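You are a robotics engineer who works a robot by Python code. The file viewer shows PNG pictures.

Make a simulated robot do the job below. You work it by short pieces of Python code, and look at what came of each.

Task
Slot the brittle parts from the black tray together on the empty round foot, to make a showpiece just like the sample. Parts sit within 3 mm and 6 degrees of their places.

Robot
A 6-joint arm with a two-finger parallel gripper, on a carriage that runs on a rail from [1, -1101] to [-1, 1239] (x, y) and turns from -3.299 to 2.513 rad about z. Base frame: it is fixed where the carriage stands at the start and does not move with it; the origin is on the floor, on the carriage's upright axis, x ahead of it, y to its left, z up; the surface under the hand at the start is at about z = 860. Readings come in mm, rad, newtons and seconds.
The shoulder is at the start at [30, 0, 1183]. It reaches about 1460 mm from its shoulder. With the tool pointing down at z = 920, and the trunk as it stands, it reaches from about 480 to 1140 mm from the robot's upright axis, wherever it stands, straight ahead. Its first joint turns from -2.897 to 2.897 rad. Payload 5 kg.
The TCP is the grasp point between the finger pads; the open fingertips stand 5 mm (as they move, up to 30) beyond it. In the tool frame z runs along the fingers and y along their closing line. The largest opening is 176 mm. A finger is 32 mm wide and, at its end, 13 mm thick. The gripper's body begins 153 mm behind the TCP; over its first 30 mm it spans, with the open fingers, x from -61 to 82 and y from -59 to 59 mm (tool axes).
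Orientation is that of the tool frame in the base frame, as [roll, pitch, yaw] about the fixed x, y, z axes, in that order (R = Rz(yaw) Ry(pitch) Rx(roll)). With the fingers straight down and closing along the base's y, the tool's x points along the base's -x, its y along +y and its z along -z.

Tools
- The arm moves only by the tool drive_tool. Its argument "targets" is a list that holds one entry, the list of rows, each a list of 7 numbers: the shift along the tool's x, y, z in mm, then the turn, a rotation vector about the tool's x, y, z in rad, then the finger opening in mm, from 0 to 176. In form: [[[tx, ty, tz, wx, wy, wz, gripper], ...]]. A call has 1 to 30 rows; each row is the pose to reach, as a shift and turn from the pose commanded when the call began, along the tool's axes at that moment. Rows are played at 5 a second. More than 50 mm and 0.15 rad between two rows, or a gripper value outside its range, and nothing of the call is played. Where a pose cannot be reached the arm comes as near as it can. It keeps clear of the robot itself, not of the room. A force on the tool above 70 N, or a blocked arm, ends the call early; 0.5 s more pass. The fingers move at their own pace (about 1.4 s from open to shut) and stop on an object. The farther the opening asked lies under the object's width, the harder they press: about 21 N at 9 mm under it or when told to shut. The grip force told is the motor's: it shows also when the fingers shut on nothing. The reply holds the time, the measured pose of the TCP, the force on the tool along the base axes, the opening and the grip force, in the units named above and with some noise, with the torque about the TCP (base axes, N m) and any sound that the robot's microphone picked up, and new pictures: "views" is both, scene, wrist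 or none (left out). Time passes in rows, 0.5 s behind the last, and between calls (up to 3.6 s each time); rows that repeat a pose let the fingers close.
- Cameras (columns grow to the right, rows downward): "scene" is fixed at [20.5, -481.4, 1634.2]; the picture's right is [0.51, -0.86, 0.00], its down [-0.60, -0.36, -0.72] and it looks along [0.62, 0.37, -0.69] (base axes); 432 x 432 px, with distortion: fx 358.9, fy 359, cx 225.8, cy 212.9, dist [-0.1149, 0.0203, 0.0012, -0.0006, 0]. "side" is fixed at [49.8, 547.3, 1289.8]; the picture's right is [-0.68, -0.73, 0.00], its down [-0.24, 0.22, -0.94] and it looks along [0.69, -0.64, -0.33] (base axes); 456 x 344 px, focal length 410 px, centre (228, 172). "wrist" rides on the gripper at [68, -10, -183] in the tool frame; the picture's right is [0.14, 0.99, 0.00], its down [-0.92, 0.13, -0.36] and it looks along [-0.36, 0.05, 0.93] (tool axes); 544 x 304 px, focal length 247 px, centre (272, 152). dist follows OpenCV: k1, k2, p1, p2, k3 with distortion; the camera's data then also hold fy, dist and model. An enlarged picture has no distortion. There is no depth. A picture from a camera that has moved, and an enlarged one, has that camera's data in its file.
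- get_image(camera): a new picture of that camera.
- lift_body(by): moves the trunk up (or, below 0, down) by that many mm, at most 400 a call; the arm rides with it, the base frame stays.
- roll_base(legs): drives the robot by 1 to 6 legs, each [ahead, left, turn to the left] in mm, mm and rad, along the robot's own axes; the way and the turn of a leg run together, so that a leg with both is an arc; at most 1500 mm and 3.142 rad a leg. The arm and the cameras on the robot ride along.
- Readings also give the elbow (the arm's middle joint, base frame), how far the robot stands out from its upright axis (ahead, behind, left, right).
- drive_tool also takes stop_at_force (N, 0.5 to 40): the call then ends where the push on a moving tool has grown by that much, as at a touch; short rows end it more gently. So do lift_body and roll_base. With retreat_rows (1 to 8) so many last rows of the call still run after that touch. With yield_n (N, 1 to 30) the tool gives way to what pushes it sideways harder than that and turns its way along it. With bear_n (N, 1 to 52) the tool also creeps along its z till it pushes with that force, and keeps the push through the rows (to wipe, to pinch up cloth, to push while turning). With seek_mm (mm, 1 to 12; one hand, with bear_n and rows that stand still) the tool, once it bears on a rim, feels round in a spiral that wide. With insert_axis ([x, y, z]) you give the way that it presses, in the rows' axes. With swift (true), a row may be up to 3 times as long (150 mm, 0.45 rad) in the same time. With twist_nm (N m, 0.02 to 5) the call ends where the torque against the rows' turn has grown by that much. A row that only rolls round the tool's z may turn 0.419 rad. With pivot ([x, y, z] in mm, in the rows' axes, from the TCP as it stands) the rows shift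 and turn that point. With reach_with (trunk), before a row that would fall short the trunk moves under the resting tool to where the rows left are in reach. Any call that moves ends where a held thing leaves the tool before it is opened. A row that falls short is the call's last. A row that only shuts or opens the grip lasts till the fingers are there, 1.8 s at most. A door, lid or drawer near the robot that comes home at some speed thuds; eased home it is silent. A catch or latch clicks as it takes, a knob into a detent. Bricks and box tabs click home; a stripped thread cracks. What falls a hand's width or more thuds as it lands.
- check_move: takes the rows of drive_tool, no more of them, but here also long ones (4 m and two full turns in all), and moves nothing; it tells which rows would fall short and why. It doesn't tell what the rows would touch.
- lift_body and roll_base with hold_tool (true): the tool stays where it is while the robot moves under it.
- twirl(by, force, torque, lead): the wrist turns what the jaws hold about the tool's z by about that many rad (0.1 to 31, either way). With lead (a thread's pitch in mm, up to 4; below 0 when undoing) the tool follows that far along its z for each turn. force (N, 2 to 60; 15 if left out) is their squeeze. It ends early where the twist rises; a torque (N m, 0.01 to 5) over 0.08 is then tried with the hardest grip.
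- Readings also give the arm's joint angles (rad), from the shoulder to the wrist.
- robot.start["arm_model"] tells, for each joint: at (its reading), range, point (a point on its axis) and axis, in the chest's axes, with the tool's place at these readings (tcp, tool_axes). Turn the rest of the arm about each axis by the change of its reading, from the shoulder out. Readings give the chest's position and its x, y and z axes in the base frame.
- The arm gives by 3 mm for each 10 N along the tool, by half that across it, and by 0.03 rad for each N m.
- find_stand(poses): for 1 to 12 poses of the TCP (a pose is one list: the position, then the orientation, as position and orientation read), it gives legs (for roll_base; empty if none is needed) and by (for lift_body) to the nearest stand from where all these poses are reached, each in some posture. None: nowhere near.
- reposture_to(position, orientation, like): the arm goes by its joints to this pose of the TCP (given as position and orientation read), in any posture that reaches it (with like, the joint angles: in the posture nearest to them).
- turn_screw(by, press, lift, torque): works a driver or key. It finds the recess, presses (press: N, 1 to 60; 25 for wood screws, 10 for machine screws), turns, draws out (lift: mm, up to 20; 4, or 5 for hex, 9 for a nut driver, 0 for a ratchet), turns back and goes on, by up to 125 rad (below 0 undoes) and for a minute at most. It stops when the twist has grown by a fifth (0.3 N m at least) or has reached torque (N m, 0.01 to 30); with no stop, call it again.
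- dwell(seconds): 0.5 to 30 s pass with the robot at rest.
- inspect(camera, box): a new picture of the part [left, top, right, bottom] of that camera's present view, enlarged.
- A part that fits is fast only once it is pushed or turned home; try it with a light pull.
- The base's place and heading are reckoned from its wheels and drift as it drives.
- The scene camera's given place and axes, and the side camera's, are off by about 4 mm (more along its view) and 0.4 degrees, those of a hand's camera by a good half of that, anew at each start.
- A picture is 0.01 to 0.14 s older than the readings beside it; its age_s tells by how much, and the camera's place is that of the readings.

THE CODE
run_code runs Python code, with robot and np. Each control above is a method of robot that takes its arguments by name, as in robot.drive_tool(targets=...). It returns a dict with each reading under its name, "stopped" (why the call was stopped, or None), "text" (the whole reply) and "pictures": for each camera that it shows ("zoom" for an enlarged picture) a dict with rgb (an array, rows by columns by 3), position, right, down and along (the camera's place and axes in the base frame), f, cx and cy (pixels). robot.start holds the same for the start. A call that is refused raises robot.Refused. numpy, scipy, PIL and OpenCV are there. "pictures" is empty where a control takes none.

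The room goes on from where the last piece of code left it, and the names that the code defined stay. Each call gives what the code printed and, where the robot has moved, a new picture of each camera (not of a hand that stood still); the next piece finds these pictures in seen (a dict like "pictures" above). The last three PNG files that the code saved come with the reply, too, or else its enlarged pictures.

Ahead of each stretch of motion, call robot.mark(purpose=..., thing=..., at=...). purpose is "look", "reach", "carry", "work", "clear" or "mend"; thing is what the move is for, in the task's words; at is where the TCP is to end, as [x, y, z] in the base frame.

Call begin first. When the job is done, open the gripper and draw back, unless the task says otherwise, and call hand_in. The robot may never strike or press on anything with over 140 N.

Request:
begin()

```text
The code runs in /workdir/runs/start0.
clock: 0.0
position: [652.0, -462.3, 1136.5]
orientation: [-3.141, 0.0, 3.14]
force: [0.7, 0.8, 0.1]
ft_torque: [0.01, -0.02, 0.04]
finger_gap: 176.0
grasp_force: 0.0
joint angles: [0.641, 0.539, 0.0, 1.676, 0.0, 0.927, -0.641]
elbow: [326.5, -222.6, 1718.3]
trunk travel left (down, up): [-150.0, 200.0]
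robot x, y, heading: [1.5, -3.0, 0.001]
stands out: [723.0, 247.0, 1470.0, 1331.0]
chest position: [0.5, -0.3, 1183.4]
chest axes: [[1.0, 0.0, 0.0], [0.0, 1.0, 0.0], [0.0, 0.0, 1.0]]
at 0 s; pictures: scene, wrist, side
```

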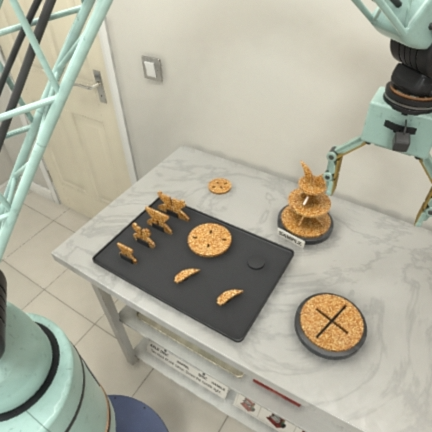

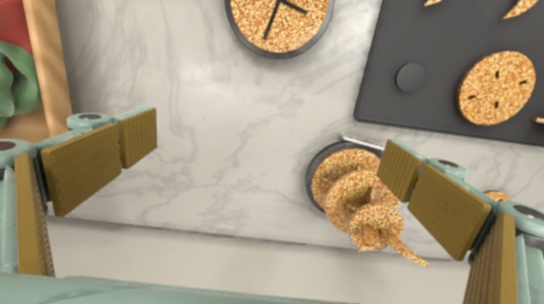

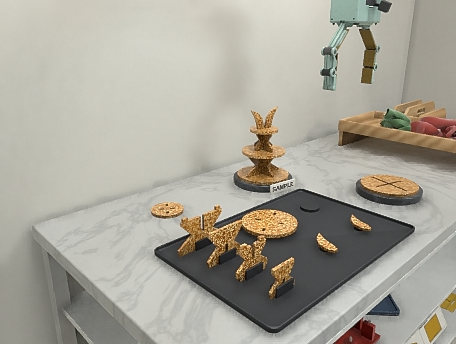

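```python
from PIL import Image
import json
print(robot.start.keys())
print(robot.start['arm_model'])
def zoom(cam, box, name):
    r = robot.inspect(camera=cam, box=box)
    p = r['pictures']['zoom']
    Image.fromarray(p['rgb']).save(name)
    print(name, p['rgb'].shape, {k:v for k,v in p.items() if k!='rgb'})
    return p
Z={}
Z['s_sample']=zoom('side',[215,100,310,200],'a.png')
Z['c_sample']=zoom('scene',[260,155,360,255],'b.png')
Z['s_tray']=zoom('side',[165,190,305,310],'c.png')
```

```text
dict_keys(['stopped', 'text', 'clock', 'position', 'orientation', 'force', 'ft_torque', 'finger_gap', 'grasp_force', 'joint angles', 'elbow', 'trunk travel left (down, up)', 'robot x, y, heading', 'stands out', 'chest position', 'chest axes', 'pictures', 'arm_model'])
{'at': [0.64001, 0.53966, 0.0, 1.67552, -0.00017, 0.92642, -0.64001], 'range': [[-2.86234, 2.86234], [-1.46608, 2.05949], [0.0, 0.0], [0.03491, 2.56563], [-2.86234, 2.86234], [-2.00713, 2.00713], [-3.00197, 3.00197]], 'point': [[30.0, 0.0, -178.0], [30.0, 0.0, 0.0], [110.3, -59.8, 167.2], [328.7, -222.4, 534.1], [446.9, -310.4, 479.7], [652.1, -463.1, 287.5], [652.1, -463.1, 217.5]], 'axis': [[0.0, 0.0, -1.0], [0.5972, 0.8021, 0.0], [0.0, 0.0, 0.0], [0.5972, 0.8021, 0.0], [0.6413, -0.4774, -0.6007], [0.5971, 0.8021, -0.0001], [0.0, -0.0001, -1.0]], 'slides': [False, False, False, False, False, False, False], 'tcp': [652.0, -463.1, -45.5], 'tool_axes': [[-1.0, -0.0001, 0.0], [-0.0001, 1.0, -0.0001], [0.0, -0.0001, -1.0]]}
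a.png (344, 456, 3) {'position': array([  49.8,  547.3, 1289.8]), 'right': array([-0.6795, -0.7337,  0.    ]), 'down': array([-0.2424,  0.2245, -0.9438]), 'along': array([ 0.6925, -0.6414, -0.3304]), 'f': 1408.9, 'cx': 109.3, 'cy': 247.7, 'age_s': 0.03}
b.png (432, 432, 3) {'position': array([  20.5, -481.4, 1634.2]), 'right': array([ 0.5125, -0.8587,  0.    ]), 'down': array([-0.5957, -0.3555, -0.7203]), 'along': array([ 0.6185,  0.3691, -0.6937]), 'f': 1509.0, 'cx': -144.2, 'cy': 250.3, 'age_s': 0.031}
c.png (344, 456, 3) {'position': array([  49.8,  547.3, 1289.8]), 'right': array([-0.6795, -0.7337,  0.    ]), 'down': array([-0.2424,  0.2245, -0.9438]), 'along': array([ 0.6925, -0.6414, -0.3304]), 'f': 1174.1, 'cx': 207.9, 'cy': -51.6, 'age_s': 0.03}
at 0 s; pictures: a.png, b.png, c.png
```

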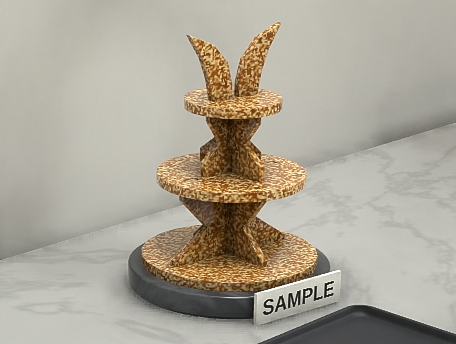

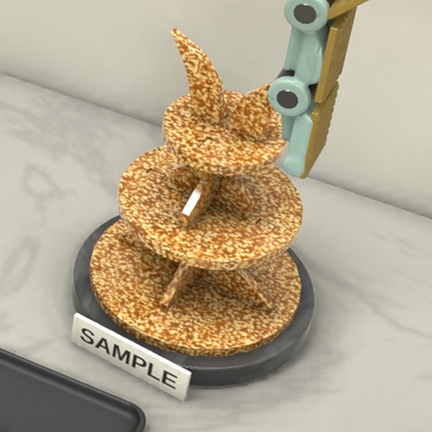

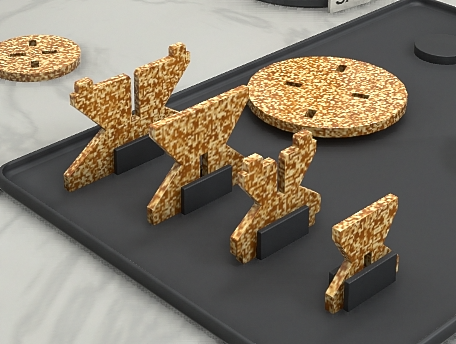

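```python
def zoom(cam, box, name=None, scale=2):
    r = robot.inspect(camera=cam, box=box)
    p = r['pictures']['zoom']
    if name:
        im=Image.fromarray(p['rgb']); im=im.resize((im.width*scale,im.height*scale),Image.LANCZOS); im.save(name)
    print(name, p['rgb'].shape, {k:v for k,v in p.items() if k in('f','cx','cy')})
    return p
Z['c_plates']=zoom('scene',[110,185,195,270],'a.png')
Z['c_disc']=zoom('scene',[180,170,270,260],'b.png')
Z['c_horns']=zoom('scene',[168,240,250,322],'c.png')
```

```text
a.png (432, 432, 3) {'f': 1789.1, 'cx': 585.5, 'cy': 142.3}
b.png (432, 432, 3) {'f': 1716.7, 'cx': 219.9, 'cy': 205.8}
c.png (432, 432, 3) {'f': 1861.8, 'cx': 304.1, 'cy': -141.0}
at 0 s; pictures: a.png, b.png, c.png
```

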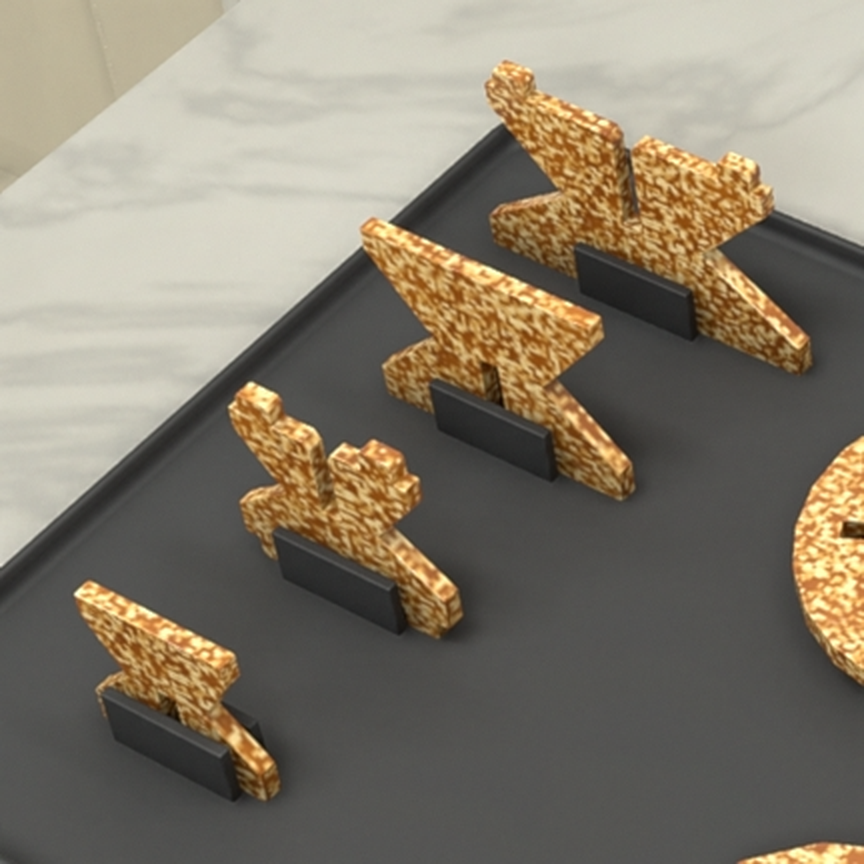

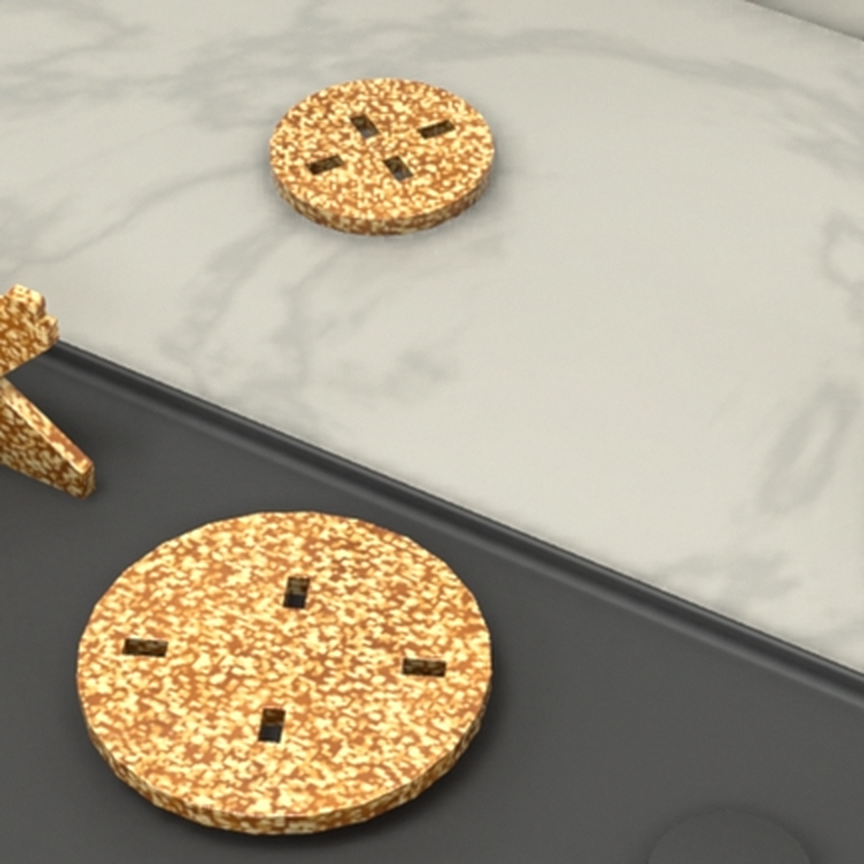

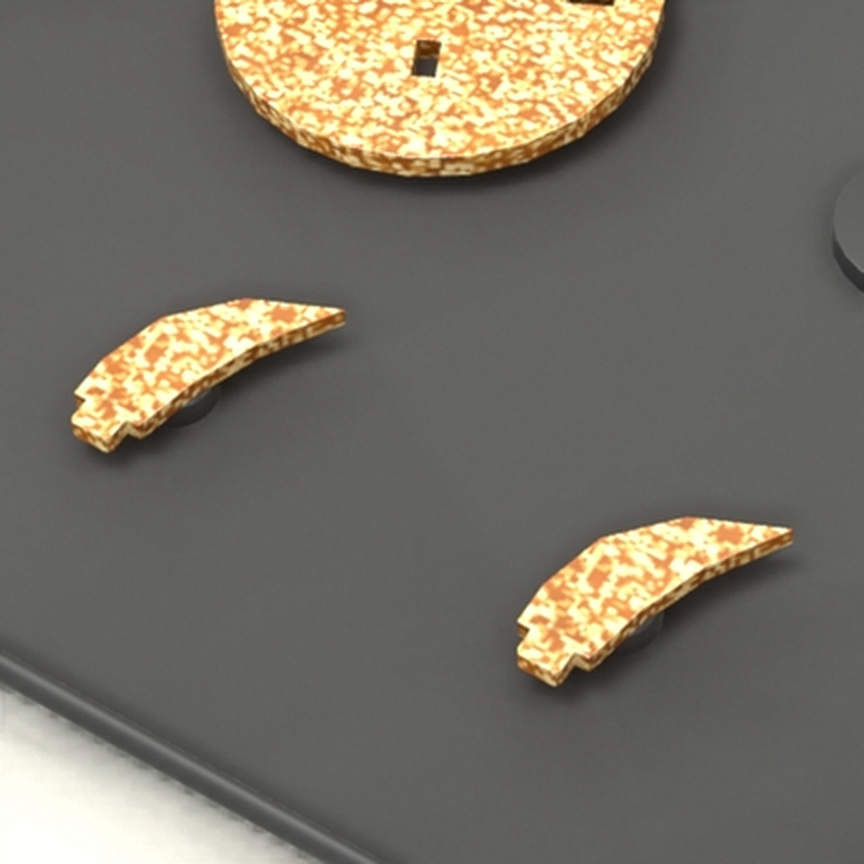

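```python
Z['c_foot']=zoom('scene',[288,282,372,366],'a.png')
Z['s_horns']=zoom('side',[296,198,380,262],'b.png')
Z['s_foot']=zoom('side',[348,160,428,220],'c.png')
```

```text
a.png (432, 432, 3) {'f': 1729.0, 'cx': -302.2, 'cy': -335.2}
b.png (344, 456, 3) {'f': 2201.4, 'cx': -363.2, 'cy': -139.8}
c.png (344, 456, 3) {'f': 2334.5, 'cx': -684.0, 'cy': 69.4}
at 0 s; pictures: a.png, b.png, c.png
```

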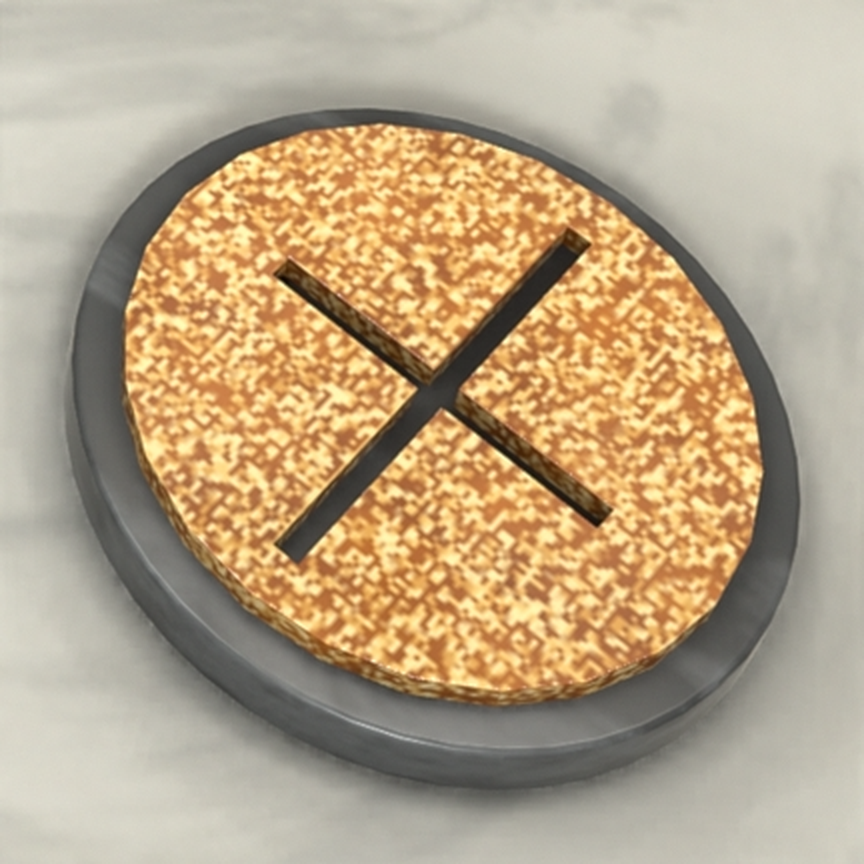

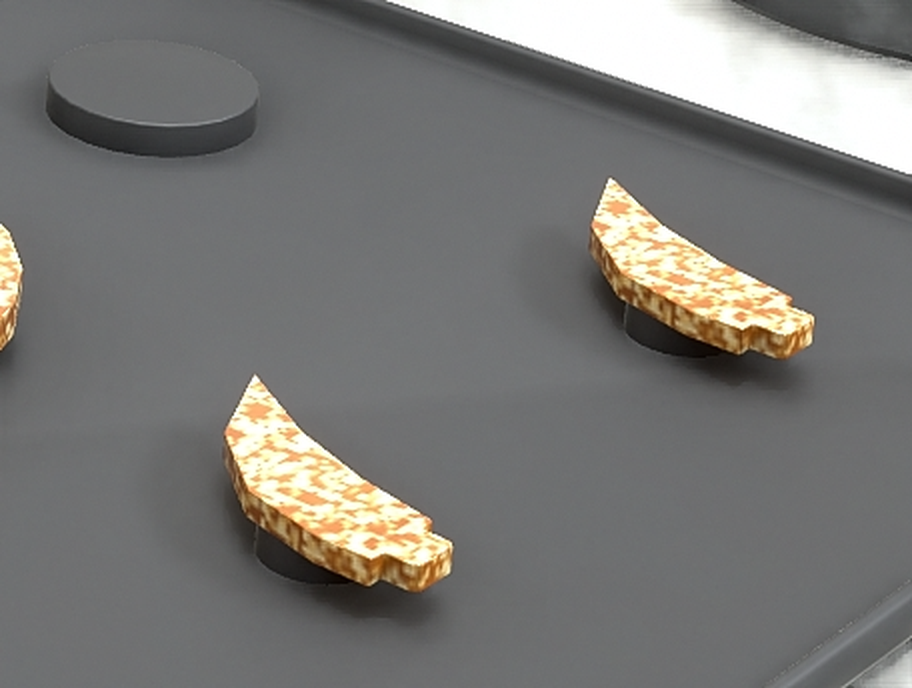

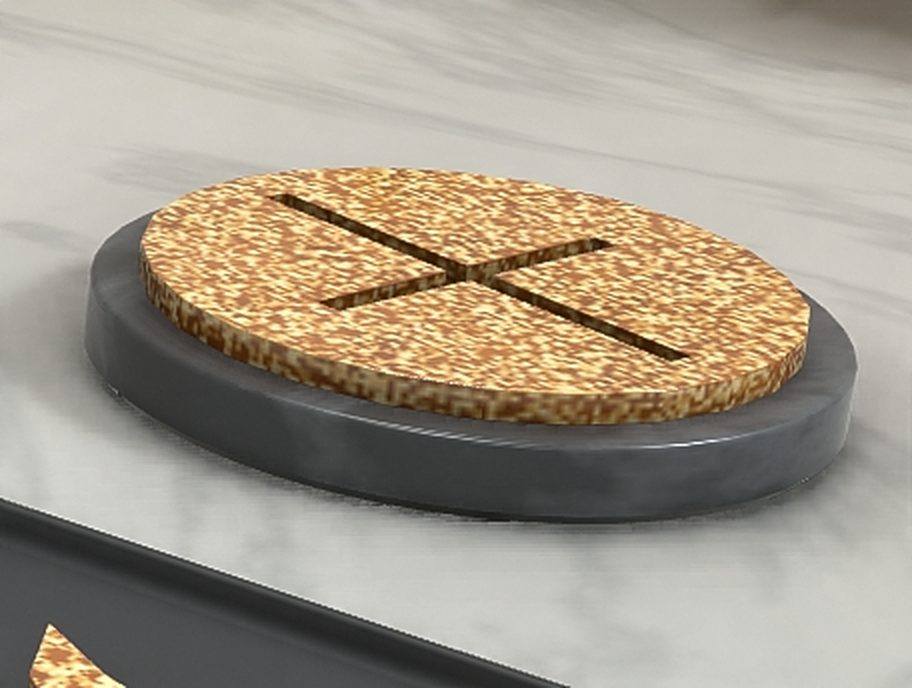

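```python
import cv2, time, pickle
from scipy.spatial.transform import Rotation as Rot
from scipy.optimize import least_squares
SZ={'scene':(432,432),'side':(456,344),'wrist':(544,304)}
F0={'scene':358.9,'side':410.,'wrist':247.}
def mosaic(cam, box, k=6):
    W,H=SZ[cam]; tw,th=int(W/k),int(H/k)
    l,t,r,b=box
    nx=max(1,int(np.ceil((r-l-tw)/(tw-8)))+1); ny=max(1,int(np.ceil((b-t-th)/(th-8)))+1)
    xs=np.linspace(l,max(l,r-tw),nx).round().astype(int); ys=np.linspace(t,max(t,b-th),ny).round().astype(int)
    tiles=[]
    for y in ys:
        for x in xs:
            x=min(x,W-tw); y=min(y,H-th)
            rr=robot.inspect(camera=cam,box=[int(x),int(y),int(x+tw),int(y+th)])
            tiles.append(rr['pictures']['zoom'])
    F=F0[cam]*k
    x0=min((0-p['cx'])/p['f'] for p in tiles); x1=max((p['rgb'].shape[1]-p['cx'])/p['f'] for p in tiles)
    y0=min((0-p['cy'])/p['f'] for p in tiles); y1=max((p['rgb'].shape[0]-p['cy'])/p['f'] for p in tiles)
    cx=-x0*F; cy=-y0*F; w=int((x1-x0)*F); h=int((y1-y0)*F)
    acc=np.zeros((h,w,3),np.float32); wt=np.zeros((h,w),np.float32)
    for p in tiles:
        s=F/p['f']
        # continuous coords (pixel centre = i+0.5)
        M=np.array([[s,0,(0.5-p['cx'])*s+cx-0.5],[0,s,(0.5-p['cy'])*s+cy-0.5]])
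        hh,ww=p['rgb'].shape[:2]
        m=np.minimum.outer(np.minimum(np.arange(hh),hh-1-np.arange(hh)),np.minimum(np.arange(ww),ww-1-np.arange(ww))).astype(np.float32)
        m=np.clip(m,0,30)**2
        acc+=cv2.warpAffine(p['rgb'].astype(np.float32),M,(w,h),flags=cv2.INTER_CUBIC,borderMode=cv2.BORDER_REPLICATE)*cv2.warpAffine(m,M,(w,h))[...,None]
        wt+=cv2.warpAffine(m,M,(w,h))
    rgb=np.clip(acc/np.maximum(wt,1e-6)[...,None],0,255).astype(np.uint8)
    out={k_:np.mean([np.array(p[k_],float) for p in tiles],axis=0) for k_ in('position','right','down','along')}
    out.update(rgb=rgb,f=F,cx=cx,cy=cy,cam=cam,n=len(tiles))
    return out
t=time.time()
MS=mosaic('scene',[84,150,380,370]); print(MS['rgb'].shape,MS['n'],time.time()-t)
MD=mosaic('side',[140,96,430,340]); print(MD['rgb'].shape,MD['n'],time.time()-t)
MW=mosaic('wrist',[210,0,544,280]); print(MW['rgb'].shape,MW['n'],time.time()-t)
for n,m in(('a',MS),('b',MD),('c',MW)): Image.fromarray(m['rgb']).save(n+'.png'); print({k:v for k,v in m.items() if k!='rgb'})
r=robot.get_image(camera='wrist'); print(r['text']); print({k:v for k,v in r['pictures']['wrist'].items() if k!='rgb'})
```

```text
(1377, 1853, 3) 20 10.705431938171387
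(1467, 1741, 3) 25 20.811010360717773
(1679, 2002, 3) 28 33.84681487083435
{'position': array([  20.5, -481.4, 1634.2]), 'right': array([ 0.5125, -0.8587,  0.    ]), 'down': array([-0.5957, -0.3555, -0.7203]), 'along': array([ 0.6185,  0.3691, -0.6937]), 'f': 2153.3999999999996, 'cx': 885.4130231167793, 'cy': 392.90178945828654, 'cam': 'scene', 'n': 20}
{'position': array([  49.8,  547.3, 1289.8]), 'right': array([-0.6795, -0.7337,  0.    ]), 'down': array([-0.2424,  0.2245, -0.9438]), 'along': array([ 0.6925, -0.6414, -0.3304]), 'f': 2460.0, 'cx': 528.5586392121754, 'cy': 457.4835191665988, 'cam': 'side', 'n': 25}
{'position': array([ 583.7, -471.1, 1319.6]), 'right': array([-1.383e-01,  9.904e-01, -4.000e-04]), 'down': array([0.9227, 0.129 , 0.3634]), 'along': array([ 0.3599,  0.0498, -0.9316]), 'f': 1482.0, 'cx': 371.76467438591794, 'cy': 911.3590790442407, 'cam': 'wrist', 'n': 28}
taken
{'position': array([ 583.7, -471.1, 1319.6]), 'right': array([-1.383e-01,  9.904e-01, -4.000e-04]), 'down': array([0.9227, 0.129 , 0.3634]), 'along': array([ 0.3599,  0.0498, -0.9316]), 'f': 247.2, 'cx': 272.0, 'cy': 152.0, 'age_s': 0.054}
at 0 s; pictures: a.png, b.png
```

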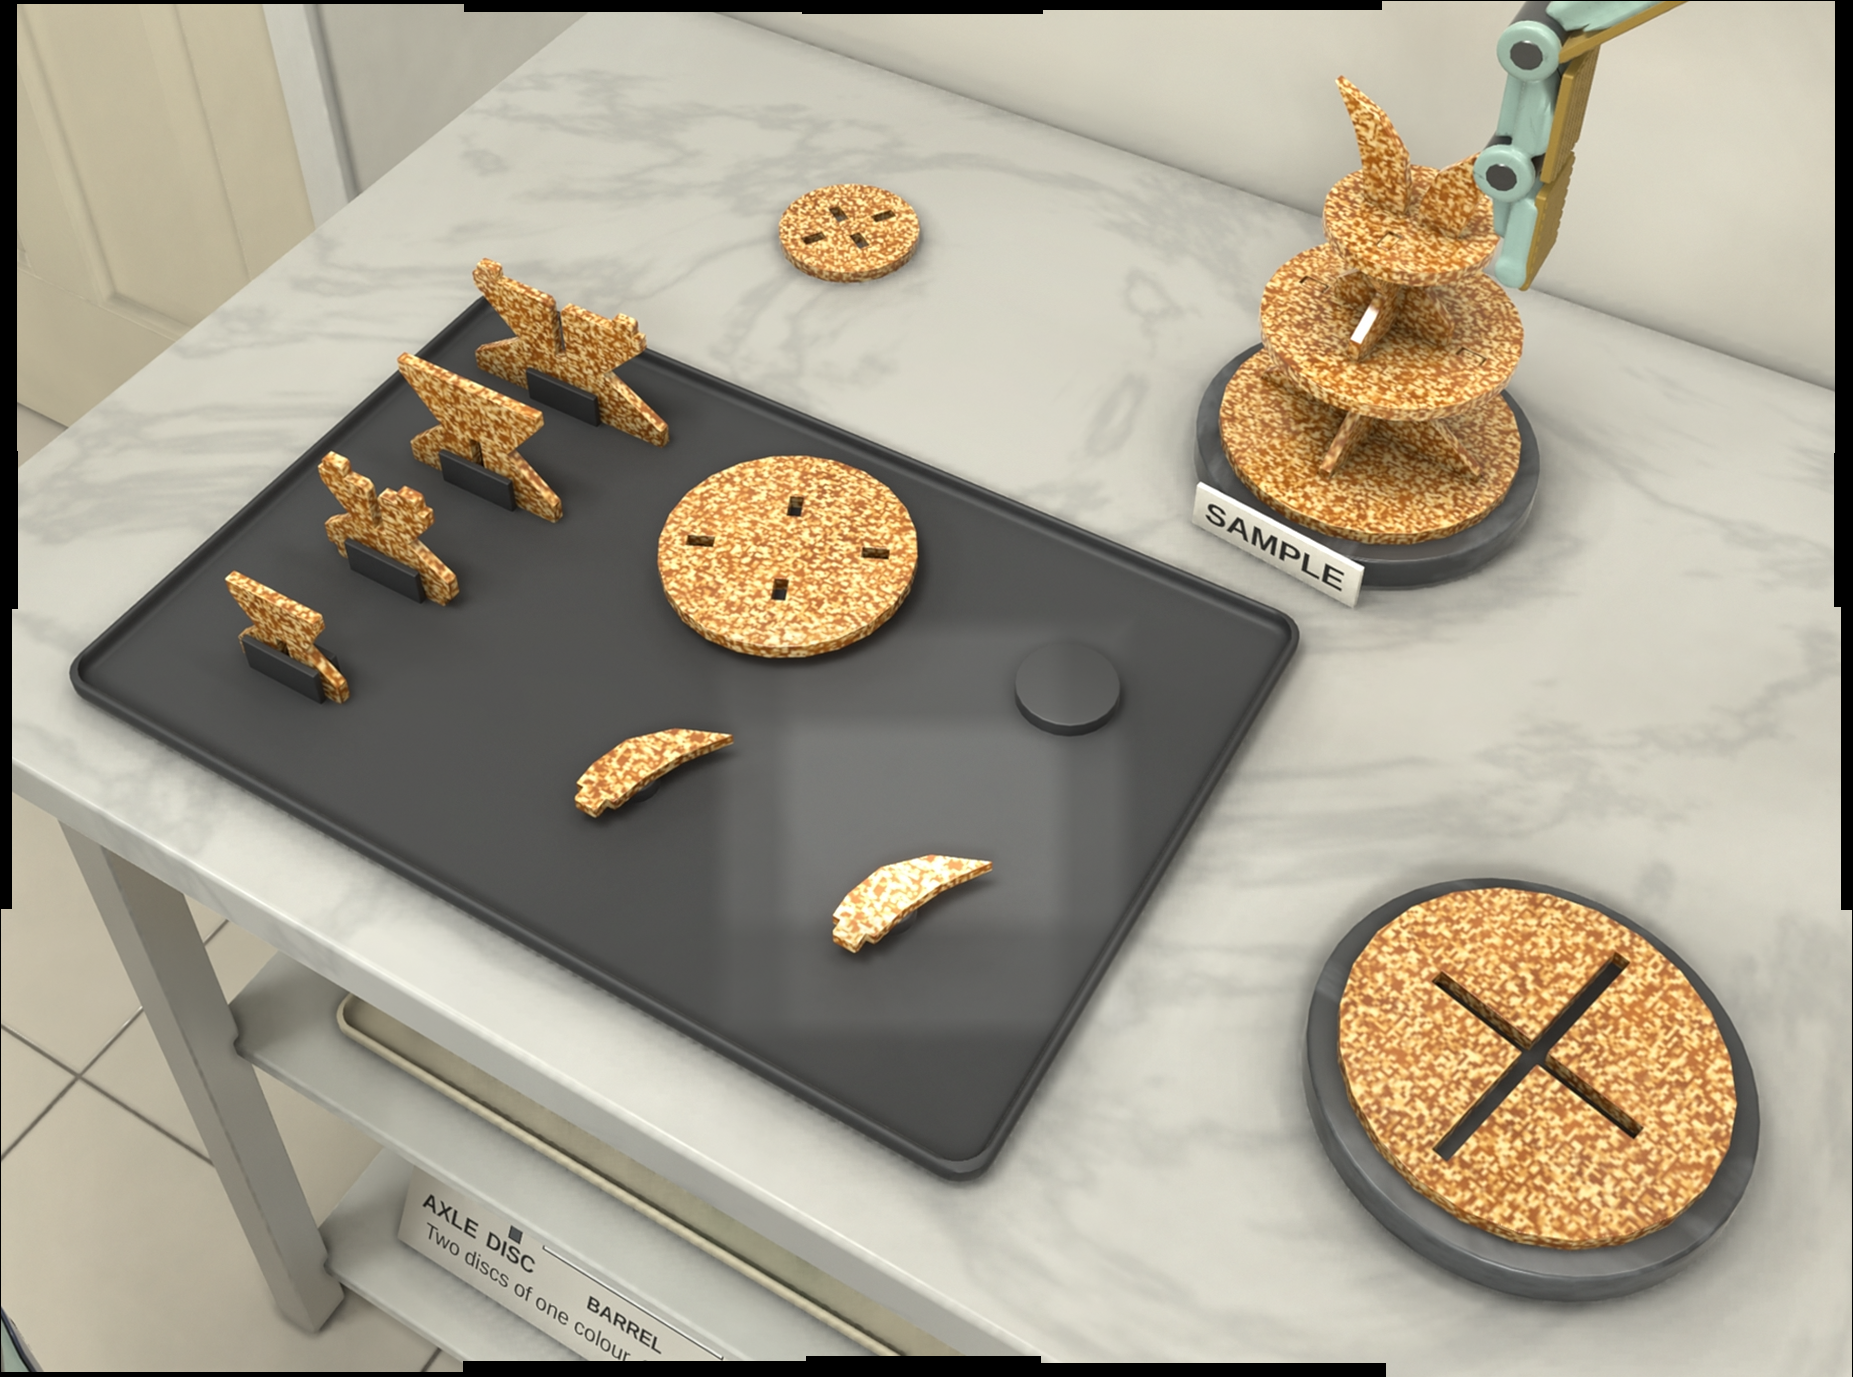

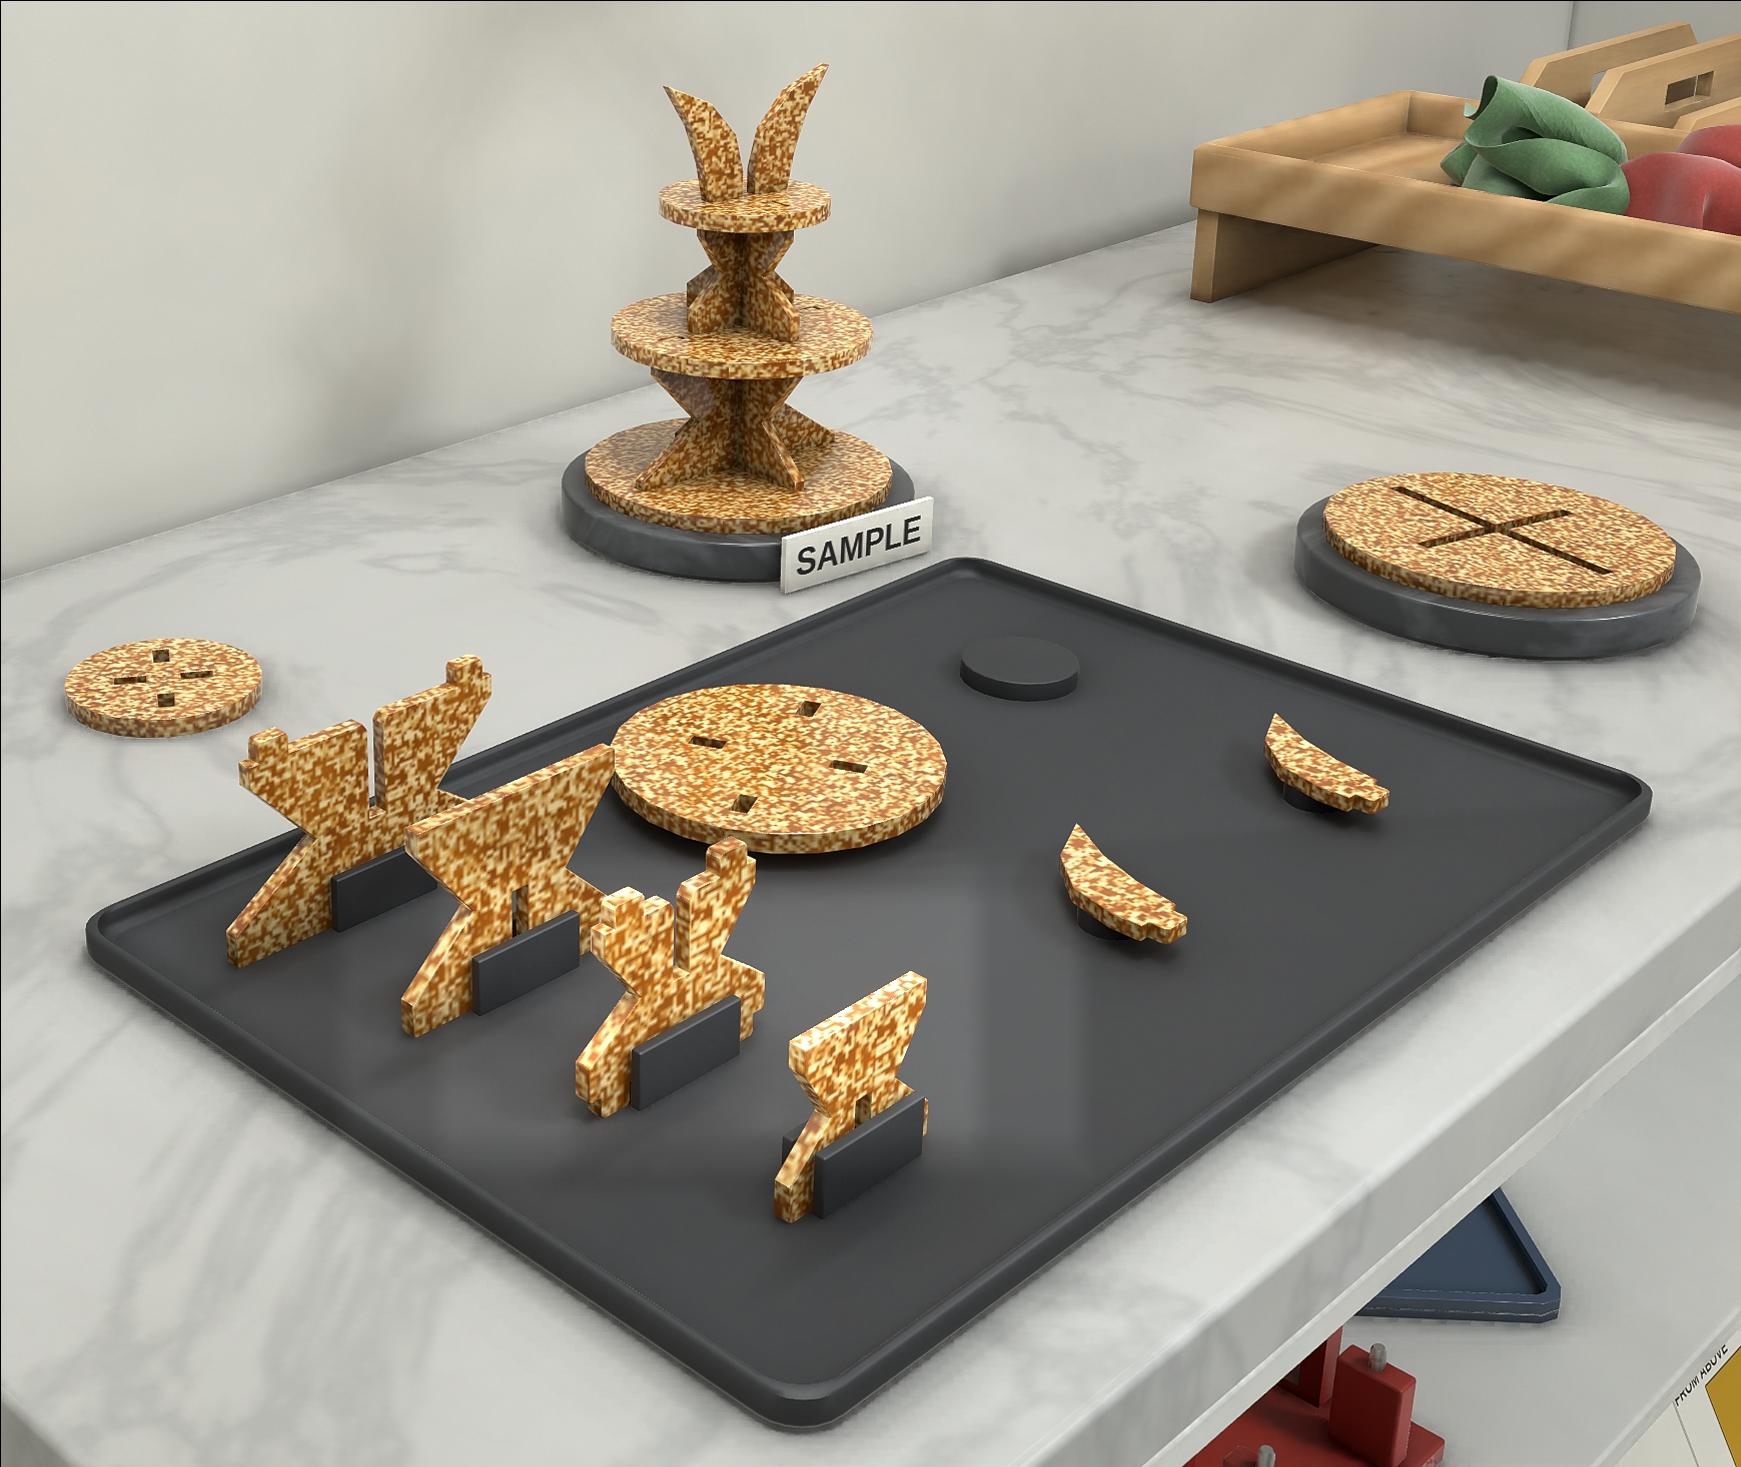

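```python
def camR(c): return np.array([c['right'],c['down'],c['along']],float)
def proj(c,P):
    P=np.atleast_2d(np.array(P,float)); q=(P-c['position'])@camR(c).T
    return np.stack([c['f']*q[:,0]/q[:,2]+c['cx'],c['f']*q[:,1]/q[:,2]+c['cy']],1)
def ray(c,uv):
    d=np.array([(uv[0]-c['cx'])/c['f'],(uv[1]-c['cy'])/c['f'],1.])@camR(c); return d/np.linalg.norm(d)
def onz(c,uv,z):
    d=ray(c,uv); return c['position']+d*(z-c['position'][2])/d[2]
def tri(obs):
    A=np.zeros((3,3));b=np.zeros(3)
    for c,uv in obs:
        d=ray(c,uv);M=np.eye(3)-np.outer(d,d);A+=M;b+=M@c['position']
    P=np.linalg.solve(A,b)
    e=[np.linalg.norm(np.cross(P-c['position'],ray(c,uv))) for c,uv in obs]
    return P,np.round(e,2)
np.set_printoptions(precision=2,suppress=True,linewidth=160)
pts={'footC':((1537,1055),(1497,528)),'footL+':((1622,958),(1399,488)),'footL-':((1441,1156),(1604,571)),
'footS+y':((1438,976),(1426,544)),'footS-y':((1638,1134),(1565,512)),
'h1tip':((733,736),(1077,824)),'h2tip':((991,862),(1275,714)),
'D1h_a':((700,541),(744,803)),'D1h_b':((875,553),(809,708)),'D1h_c':((795,505),(708,742)),'D1h_d':((780,589),(849,766)),
'D2a':((812,238),(165,700)),'D2b':((883,216),(162,656)),'D2c':((838,214),(130,679)),'D2d':((859,240),(196,675)),
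'A1tabL':((488,263),(266,734)),'A1tabR':((625,318),(464,660)),'B1topL':((403,355),(411,830)),'B1topR':((541,416),(610,746)),
'A2tabL':((333,458),(622,893)),'A2tabR':((412,492),(727,842)),'B2topL':((230,574),(796,1043)),'B2topR':((321,616),(919,973)),
'Stip':((1340,77),(666,87))}
for k,(a,b) in pts.items(): print(k,*tri([(MS,a),(MD,b)]))
Image.fromarray(MW['rgb']).resize((1401,1175),Image.LANCZOS).save('c.png')
```

```text
footC [ 508.9  -480.33  889.09] [6.56 6.56]
footL+ [ 565.69 -495.48  889.55] [6.12 6.12]
footL- [ 451.56 -463.36  889.79] [6.81 6.81]
footS+y [ 520.4  -436.24  890.12] [5.94 5.94]
footS-y [ 497.28 -522.71  889.14] [6.75 6.75]
h1tip [ 485.72 -127.9   874.64] [6.44 6.44]
h2tip [ 485.3  -257.08  876.62] [6.21 6.21]
D1h_a [573.67 -50.03 875.84] [7.44 7.44]
D1h_b [ 609.12 -126.04  876.88] [7.49 7.49]
D1h_c [616.32 -76.35 876.15] [7.38 7.38]
D1h_d [566.97 -99.78 876.56] [7.08 7.08]
D2a [809.14  36.59 861.12] [9.7 9.7]
D2b [846.39  12.26 861.1 ] [9.63 9.63]
D2c [835.3   35.59 861.08] [10.01 10.01]
D2d [821.15  12.84 861.02] [9.55 9.55]
A1tabL [632.99 116.17 935.3 ] [8.52 8.52]
A1tabR [632.91  31.13 936.4 ] [7.87 7.87]
B1topL [563.4  114.05 927.53] [7.78 7.78]
B1topR [562.68  29.45 928.63] [7.36 7.36]
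A2tabL [491.49  94.64 928.56] [7.28 7.28]
A2tabR [492.76  48.91 928.57] [6.73 6.73]
B2topL [421.99  97.07 912.83] [6.36 6.36]
B2topR [422.56  44.36 913.75] [5.32 5.32]
Stip [ 809.96 -247.57 1074.33] [8.78 8.78]
at 0 s; pictures: c.png
```

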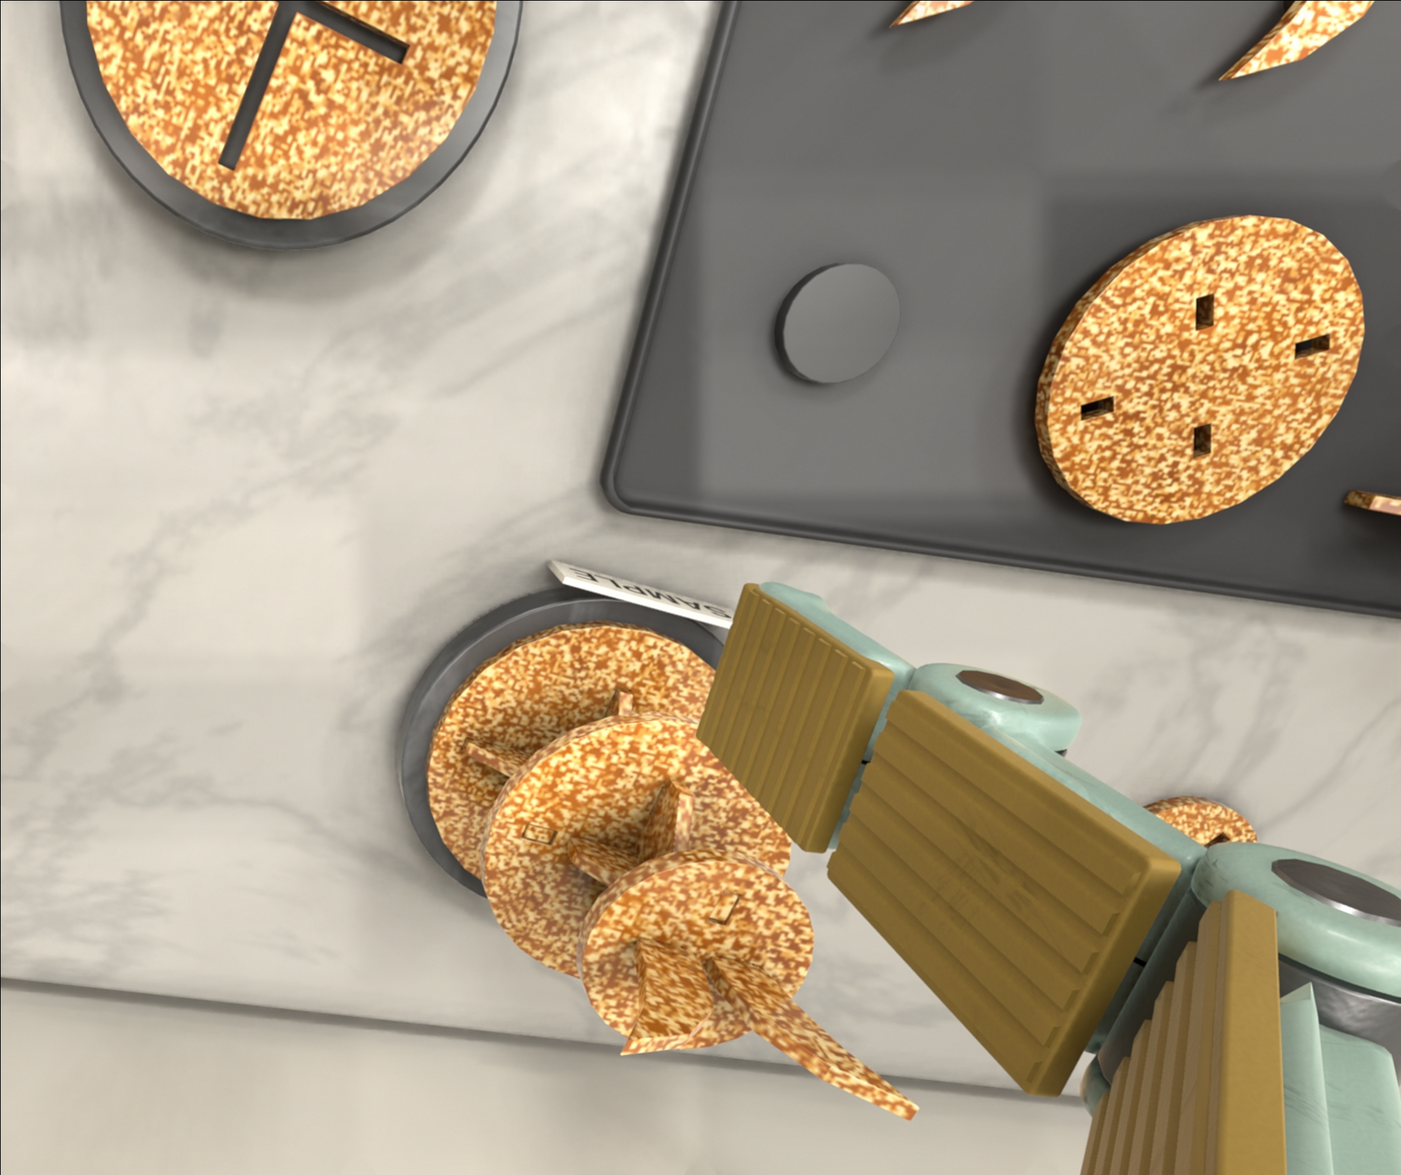

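```python
from scipy.sparse import lil_matrix
def orth(R):
    u,s,vt=np.linalg.svd(R); return u@vt
CORR={'scene':np.zeros(6),'side':np.zeros(6),'wrist':np.zeros(6)}  # shift (cam axes), rotvec (cam axes)
def cc(c,corr=None):
    k=(corr or CORR)[c['cam']]
    if 'R0' not in c: c['R0']=orth(camR(c))
    R=c['R0']; k=k+c.get('own',0)
    R2=Rot.from_rotvec(k[3:]).as_matrix().T@R
    d=dict(c); d.update(position=c['position']+k[:3]@R,right=R2[0],down=R2[1],along=R2[2]); return d
wp={'footL+':(227,167),'footS+y':(406,54),'h2tip':(892,24),'h1tip':(1220,78),'D1h_a':(1312,346),'D1h_b':(1097,408),'D1h_c':(1202,440),'D1h_d':(1204,311),'Stip':(916,1112)}
names=list(pts)
obs=[]
for i,k in enumerate(names):
    obs+= [(MS,i,pts[k][0]),(MD,i,pts[k][1])]
    if k in wp: obs.append((MW,i,np.array(wp[k])/0.6998))
SIG={'scene':np.r_[4,4,6,[np.radians(.4)]*3],'side':np.r_[4,4,6,[np.radians(.4)]*3],'wrist':np.r_[2.2,2.2,3,[np.radians(.22)]*3]}
CN=['scene','side','wrist']
def res(x):
    corr={n:x[6*i:6*i+6] for i,n in enumerate(CN)}; P=x[18:].reshape(-1,3)
    cs={id(c):cc(c,corr) for c in(MS,MD,MW)}
    r=[(proj(cs[id(c)],P[i])[0]-uv)/2 for c,i,uv in obs]
    r+=[corr[n]/SIG[n] for n in CN]
    for g in(['footC','footL+','footL-','footS+y','footS-y'],['h1tip','h2tip'],['D1h_a','D1h_b','D1h_c','D1h_d']):
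        z=np.array([P[names.index(k),2] for k in g]); r.append((z-z.mean())/0.5)
    return np.concatenate(r)
x0=np.r_[np.zeros(18),np.concatenate([tri([(MS,pts[k][0]),(MD,pts[k][1])])[0] for k in names])]
s=least_squares(res,x0,x_scale='jac')
for i,n in enumerate(CN): CORR[n]=s.x[6*i:6*i+6]; print(n,CORR[n][:3],np.degrees(CORR[n][3:]))
print(np.sqrt(np.mean(s.fun**2)))
P0=dict(zip(names,s.x[18:].reshape(-1,3)))
for k in names: print(k,P0[k])
def rect(c,O,U,V,ur,vr,res=0.2):
    us=np.arange(ur[0],ur[1],res)+res/2; vs=vr[1]-np.arange(0,vr[1]-vr[0],res)-res/2
    uu,vv=np.meshgrid(us,vs); P=np.array(O,float)+uu[...,None]*np.array(U,float)+vv[...,None]*np.array(V,float)
    q=proj(c,P.reshape(-1,3)).reshape(uu.shape+(2,)).astype(np.float32)-0.5
    return cv2.remap(c['rgb'],q[...,0],q[...,1],cv2.INTER_CUBIC)
ims=[rect(cc(c),[0,0,P0['D1h_a'][2]],[0,-1,0],[1,0,0],(-150,330),(380,700),0.5) for c in(MS,MD)]
Image.fromarray(np.vstack(ims)).save('a.png')
```

```text
scene [-0.33 -0.01 -2.47] [ 0.63 -0.47 -0.02]
side [1.83 1.58 1.45] [-0.15  0.16 -0.09]
wrist [ 0.37  0.73 -0.04] [ 0.12 -0.07  0.16]
0.4326769922875345
footC [ 504.99 -471.27  893.48]
footL+ [ 562.02 -486.4   893.58]
footL- [ 448.27 -454.66  893.54]
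footS+y [ 516.53 -427.08  893.87]
footS-y [ 493.44 -513.52  893.43]
h1tip [ 481.02 -120.56  880.57]
h2tip [ 480.93 -249.26  881.1 ]
D1h_a [567.57 -41.79 883.59]
D1h_b [ 603.21 -117.74  883.69]
D1h_c [609.87 -68.32 883.59]
D1h_d [560.92 -91.41 883.66]
D2a [799.59  43.52 870.44]
D2b [836.51  19.31 870.29]
D2c [825.47  42.5  870.5 ]
D2d [811.59  19.94 870.14]
A1tabL [625.24 122.52 943.55]
A1tabR [625.77  38.02 943.69]
B1topL [556.27 120.72 935.69]
B1topR [556.24  36.65 935.81]
A2tabL [485.33 101.81 936.35]
A2tabR [486.83  56.29 935.71]
B2topL [416.39 104.59 920.7 ]
B2topR [417.09  52.05 920.68]
Stip [ 802.78 -240.48 1078.85]
at 0 s; pictures: a.png
```

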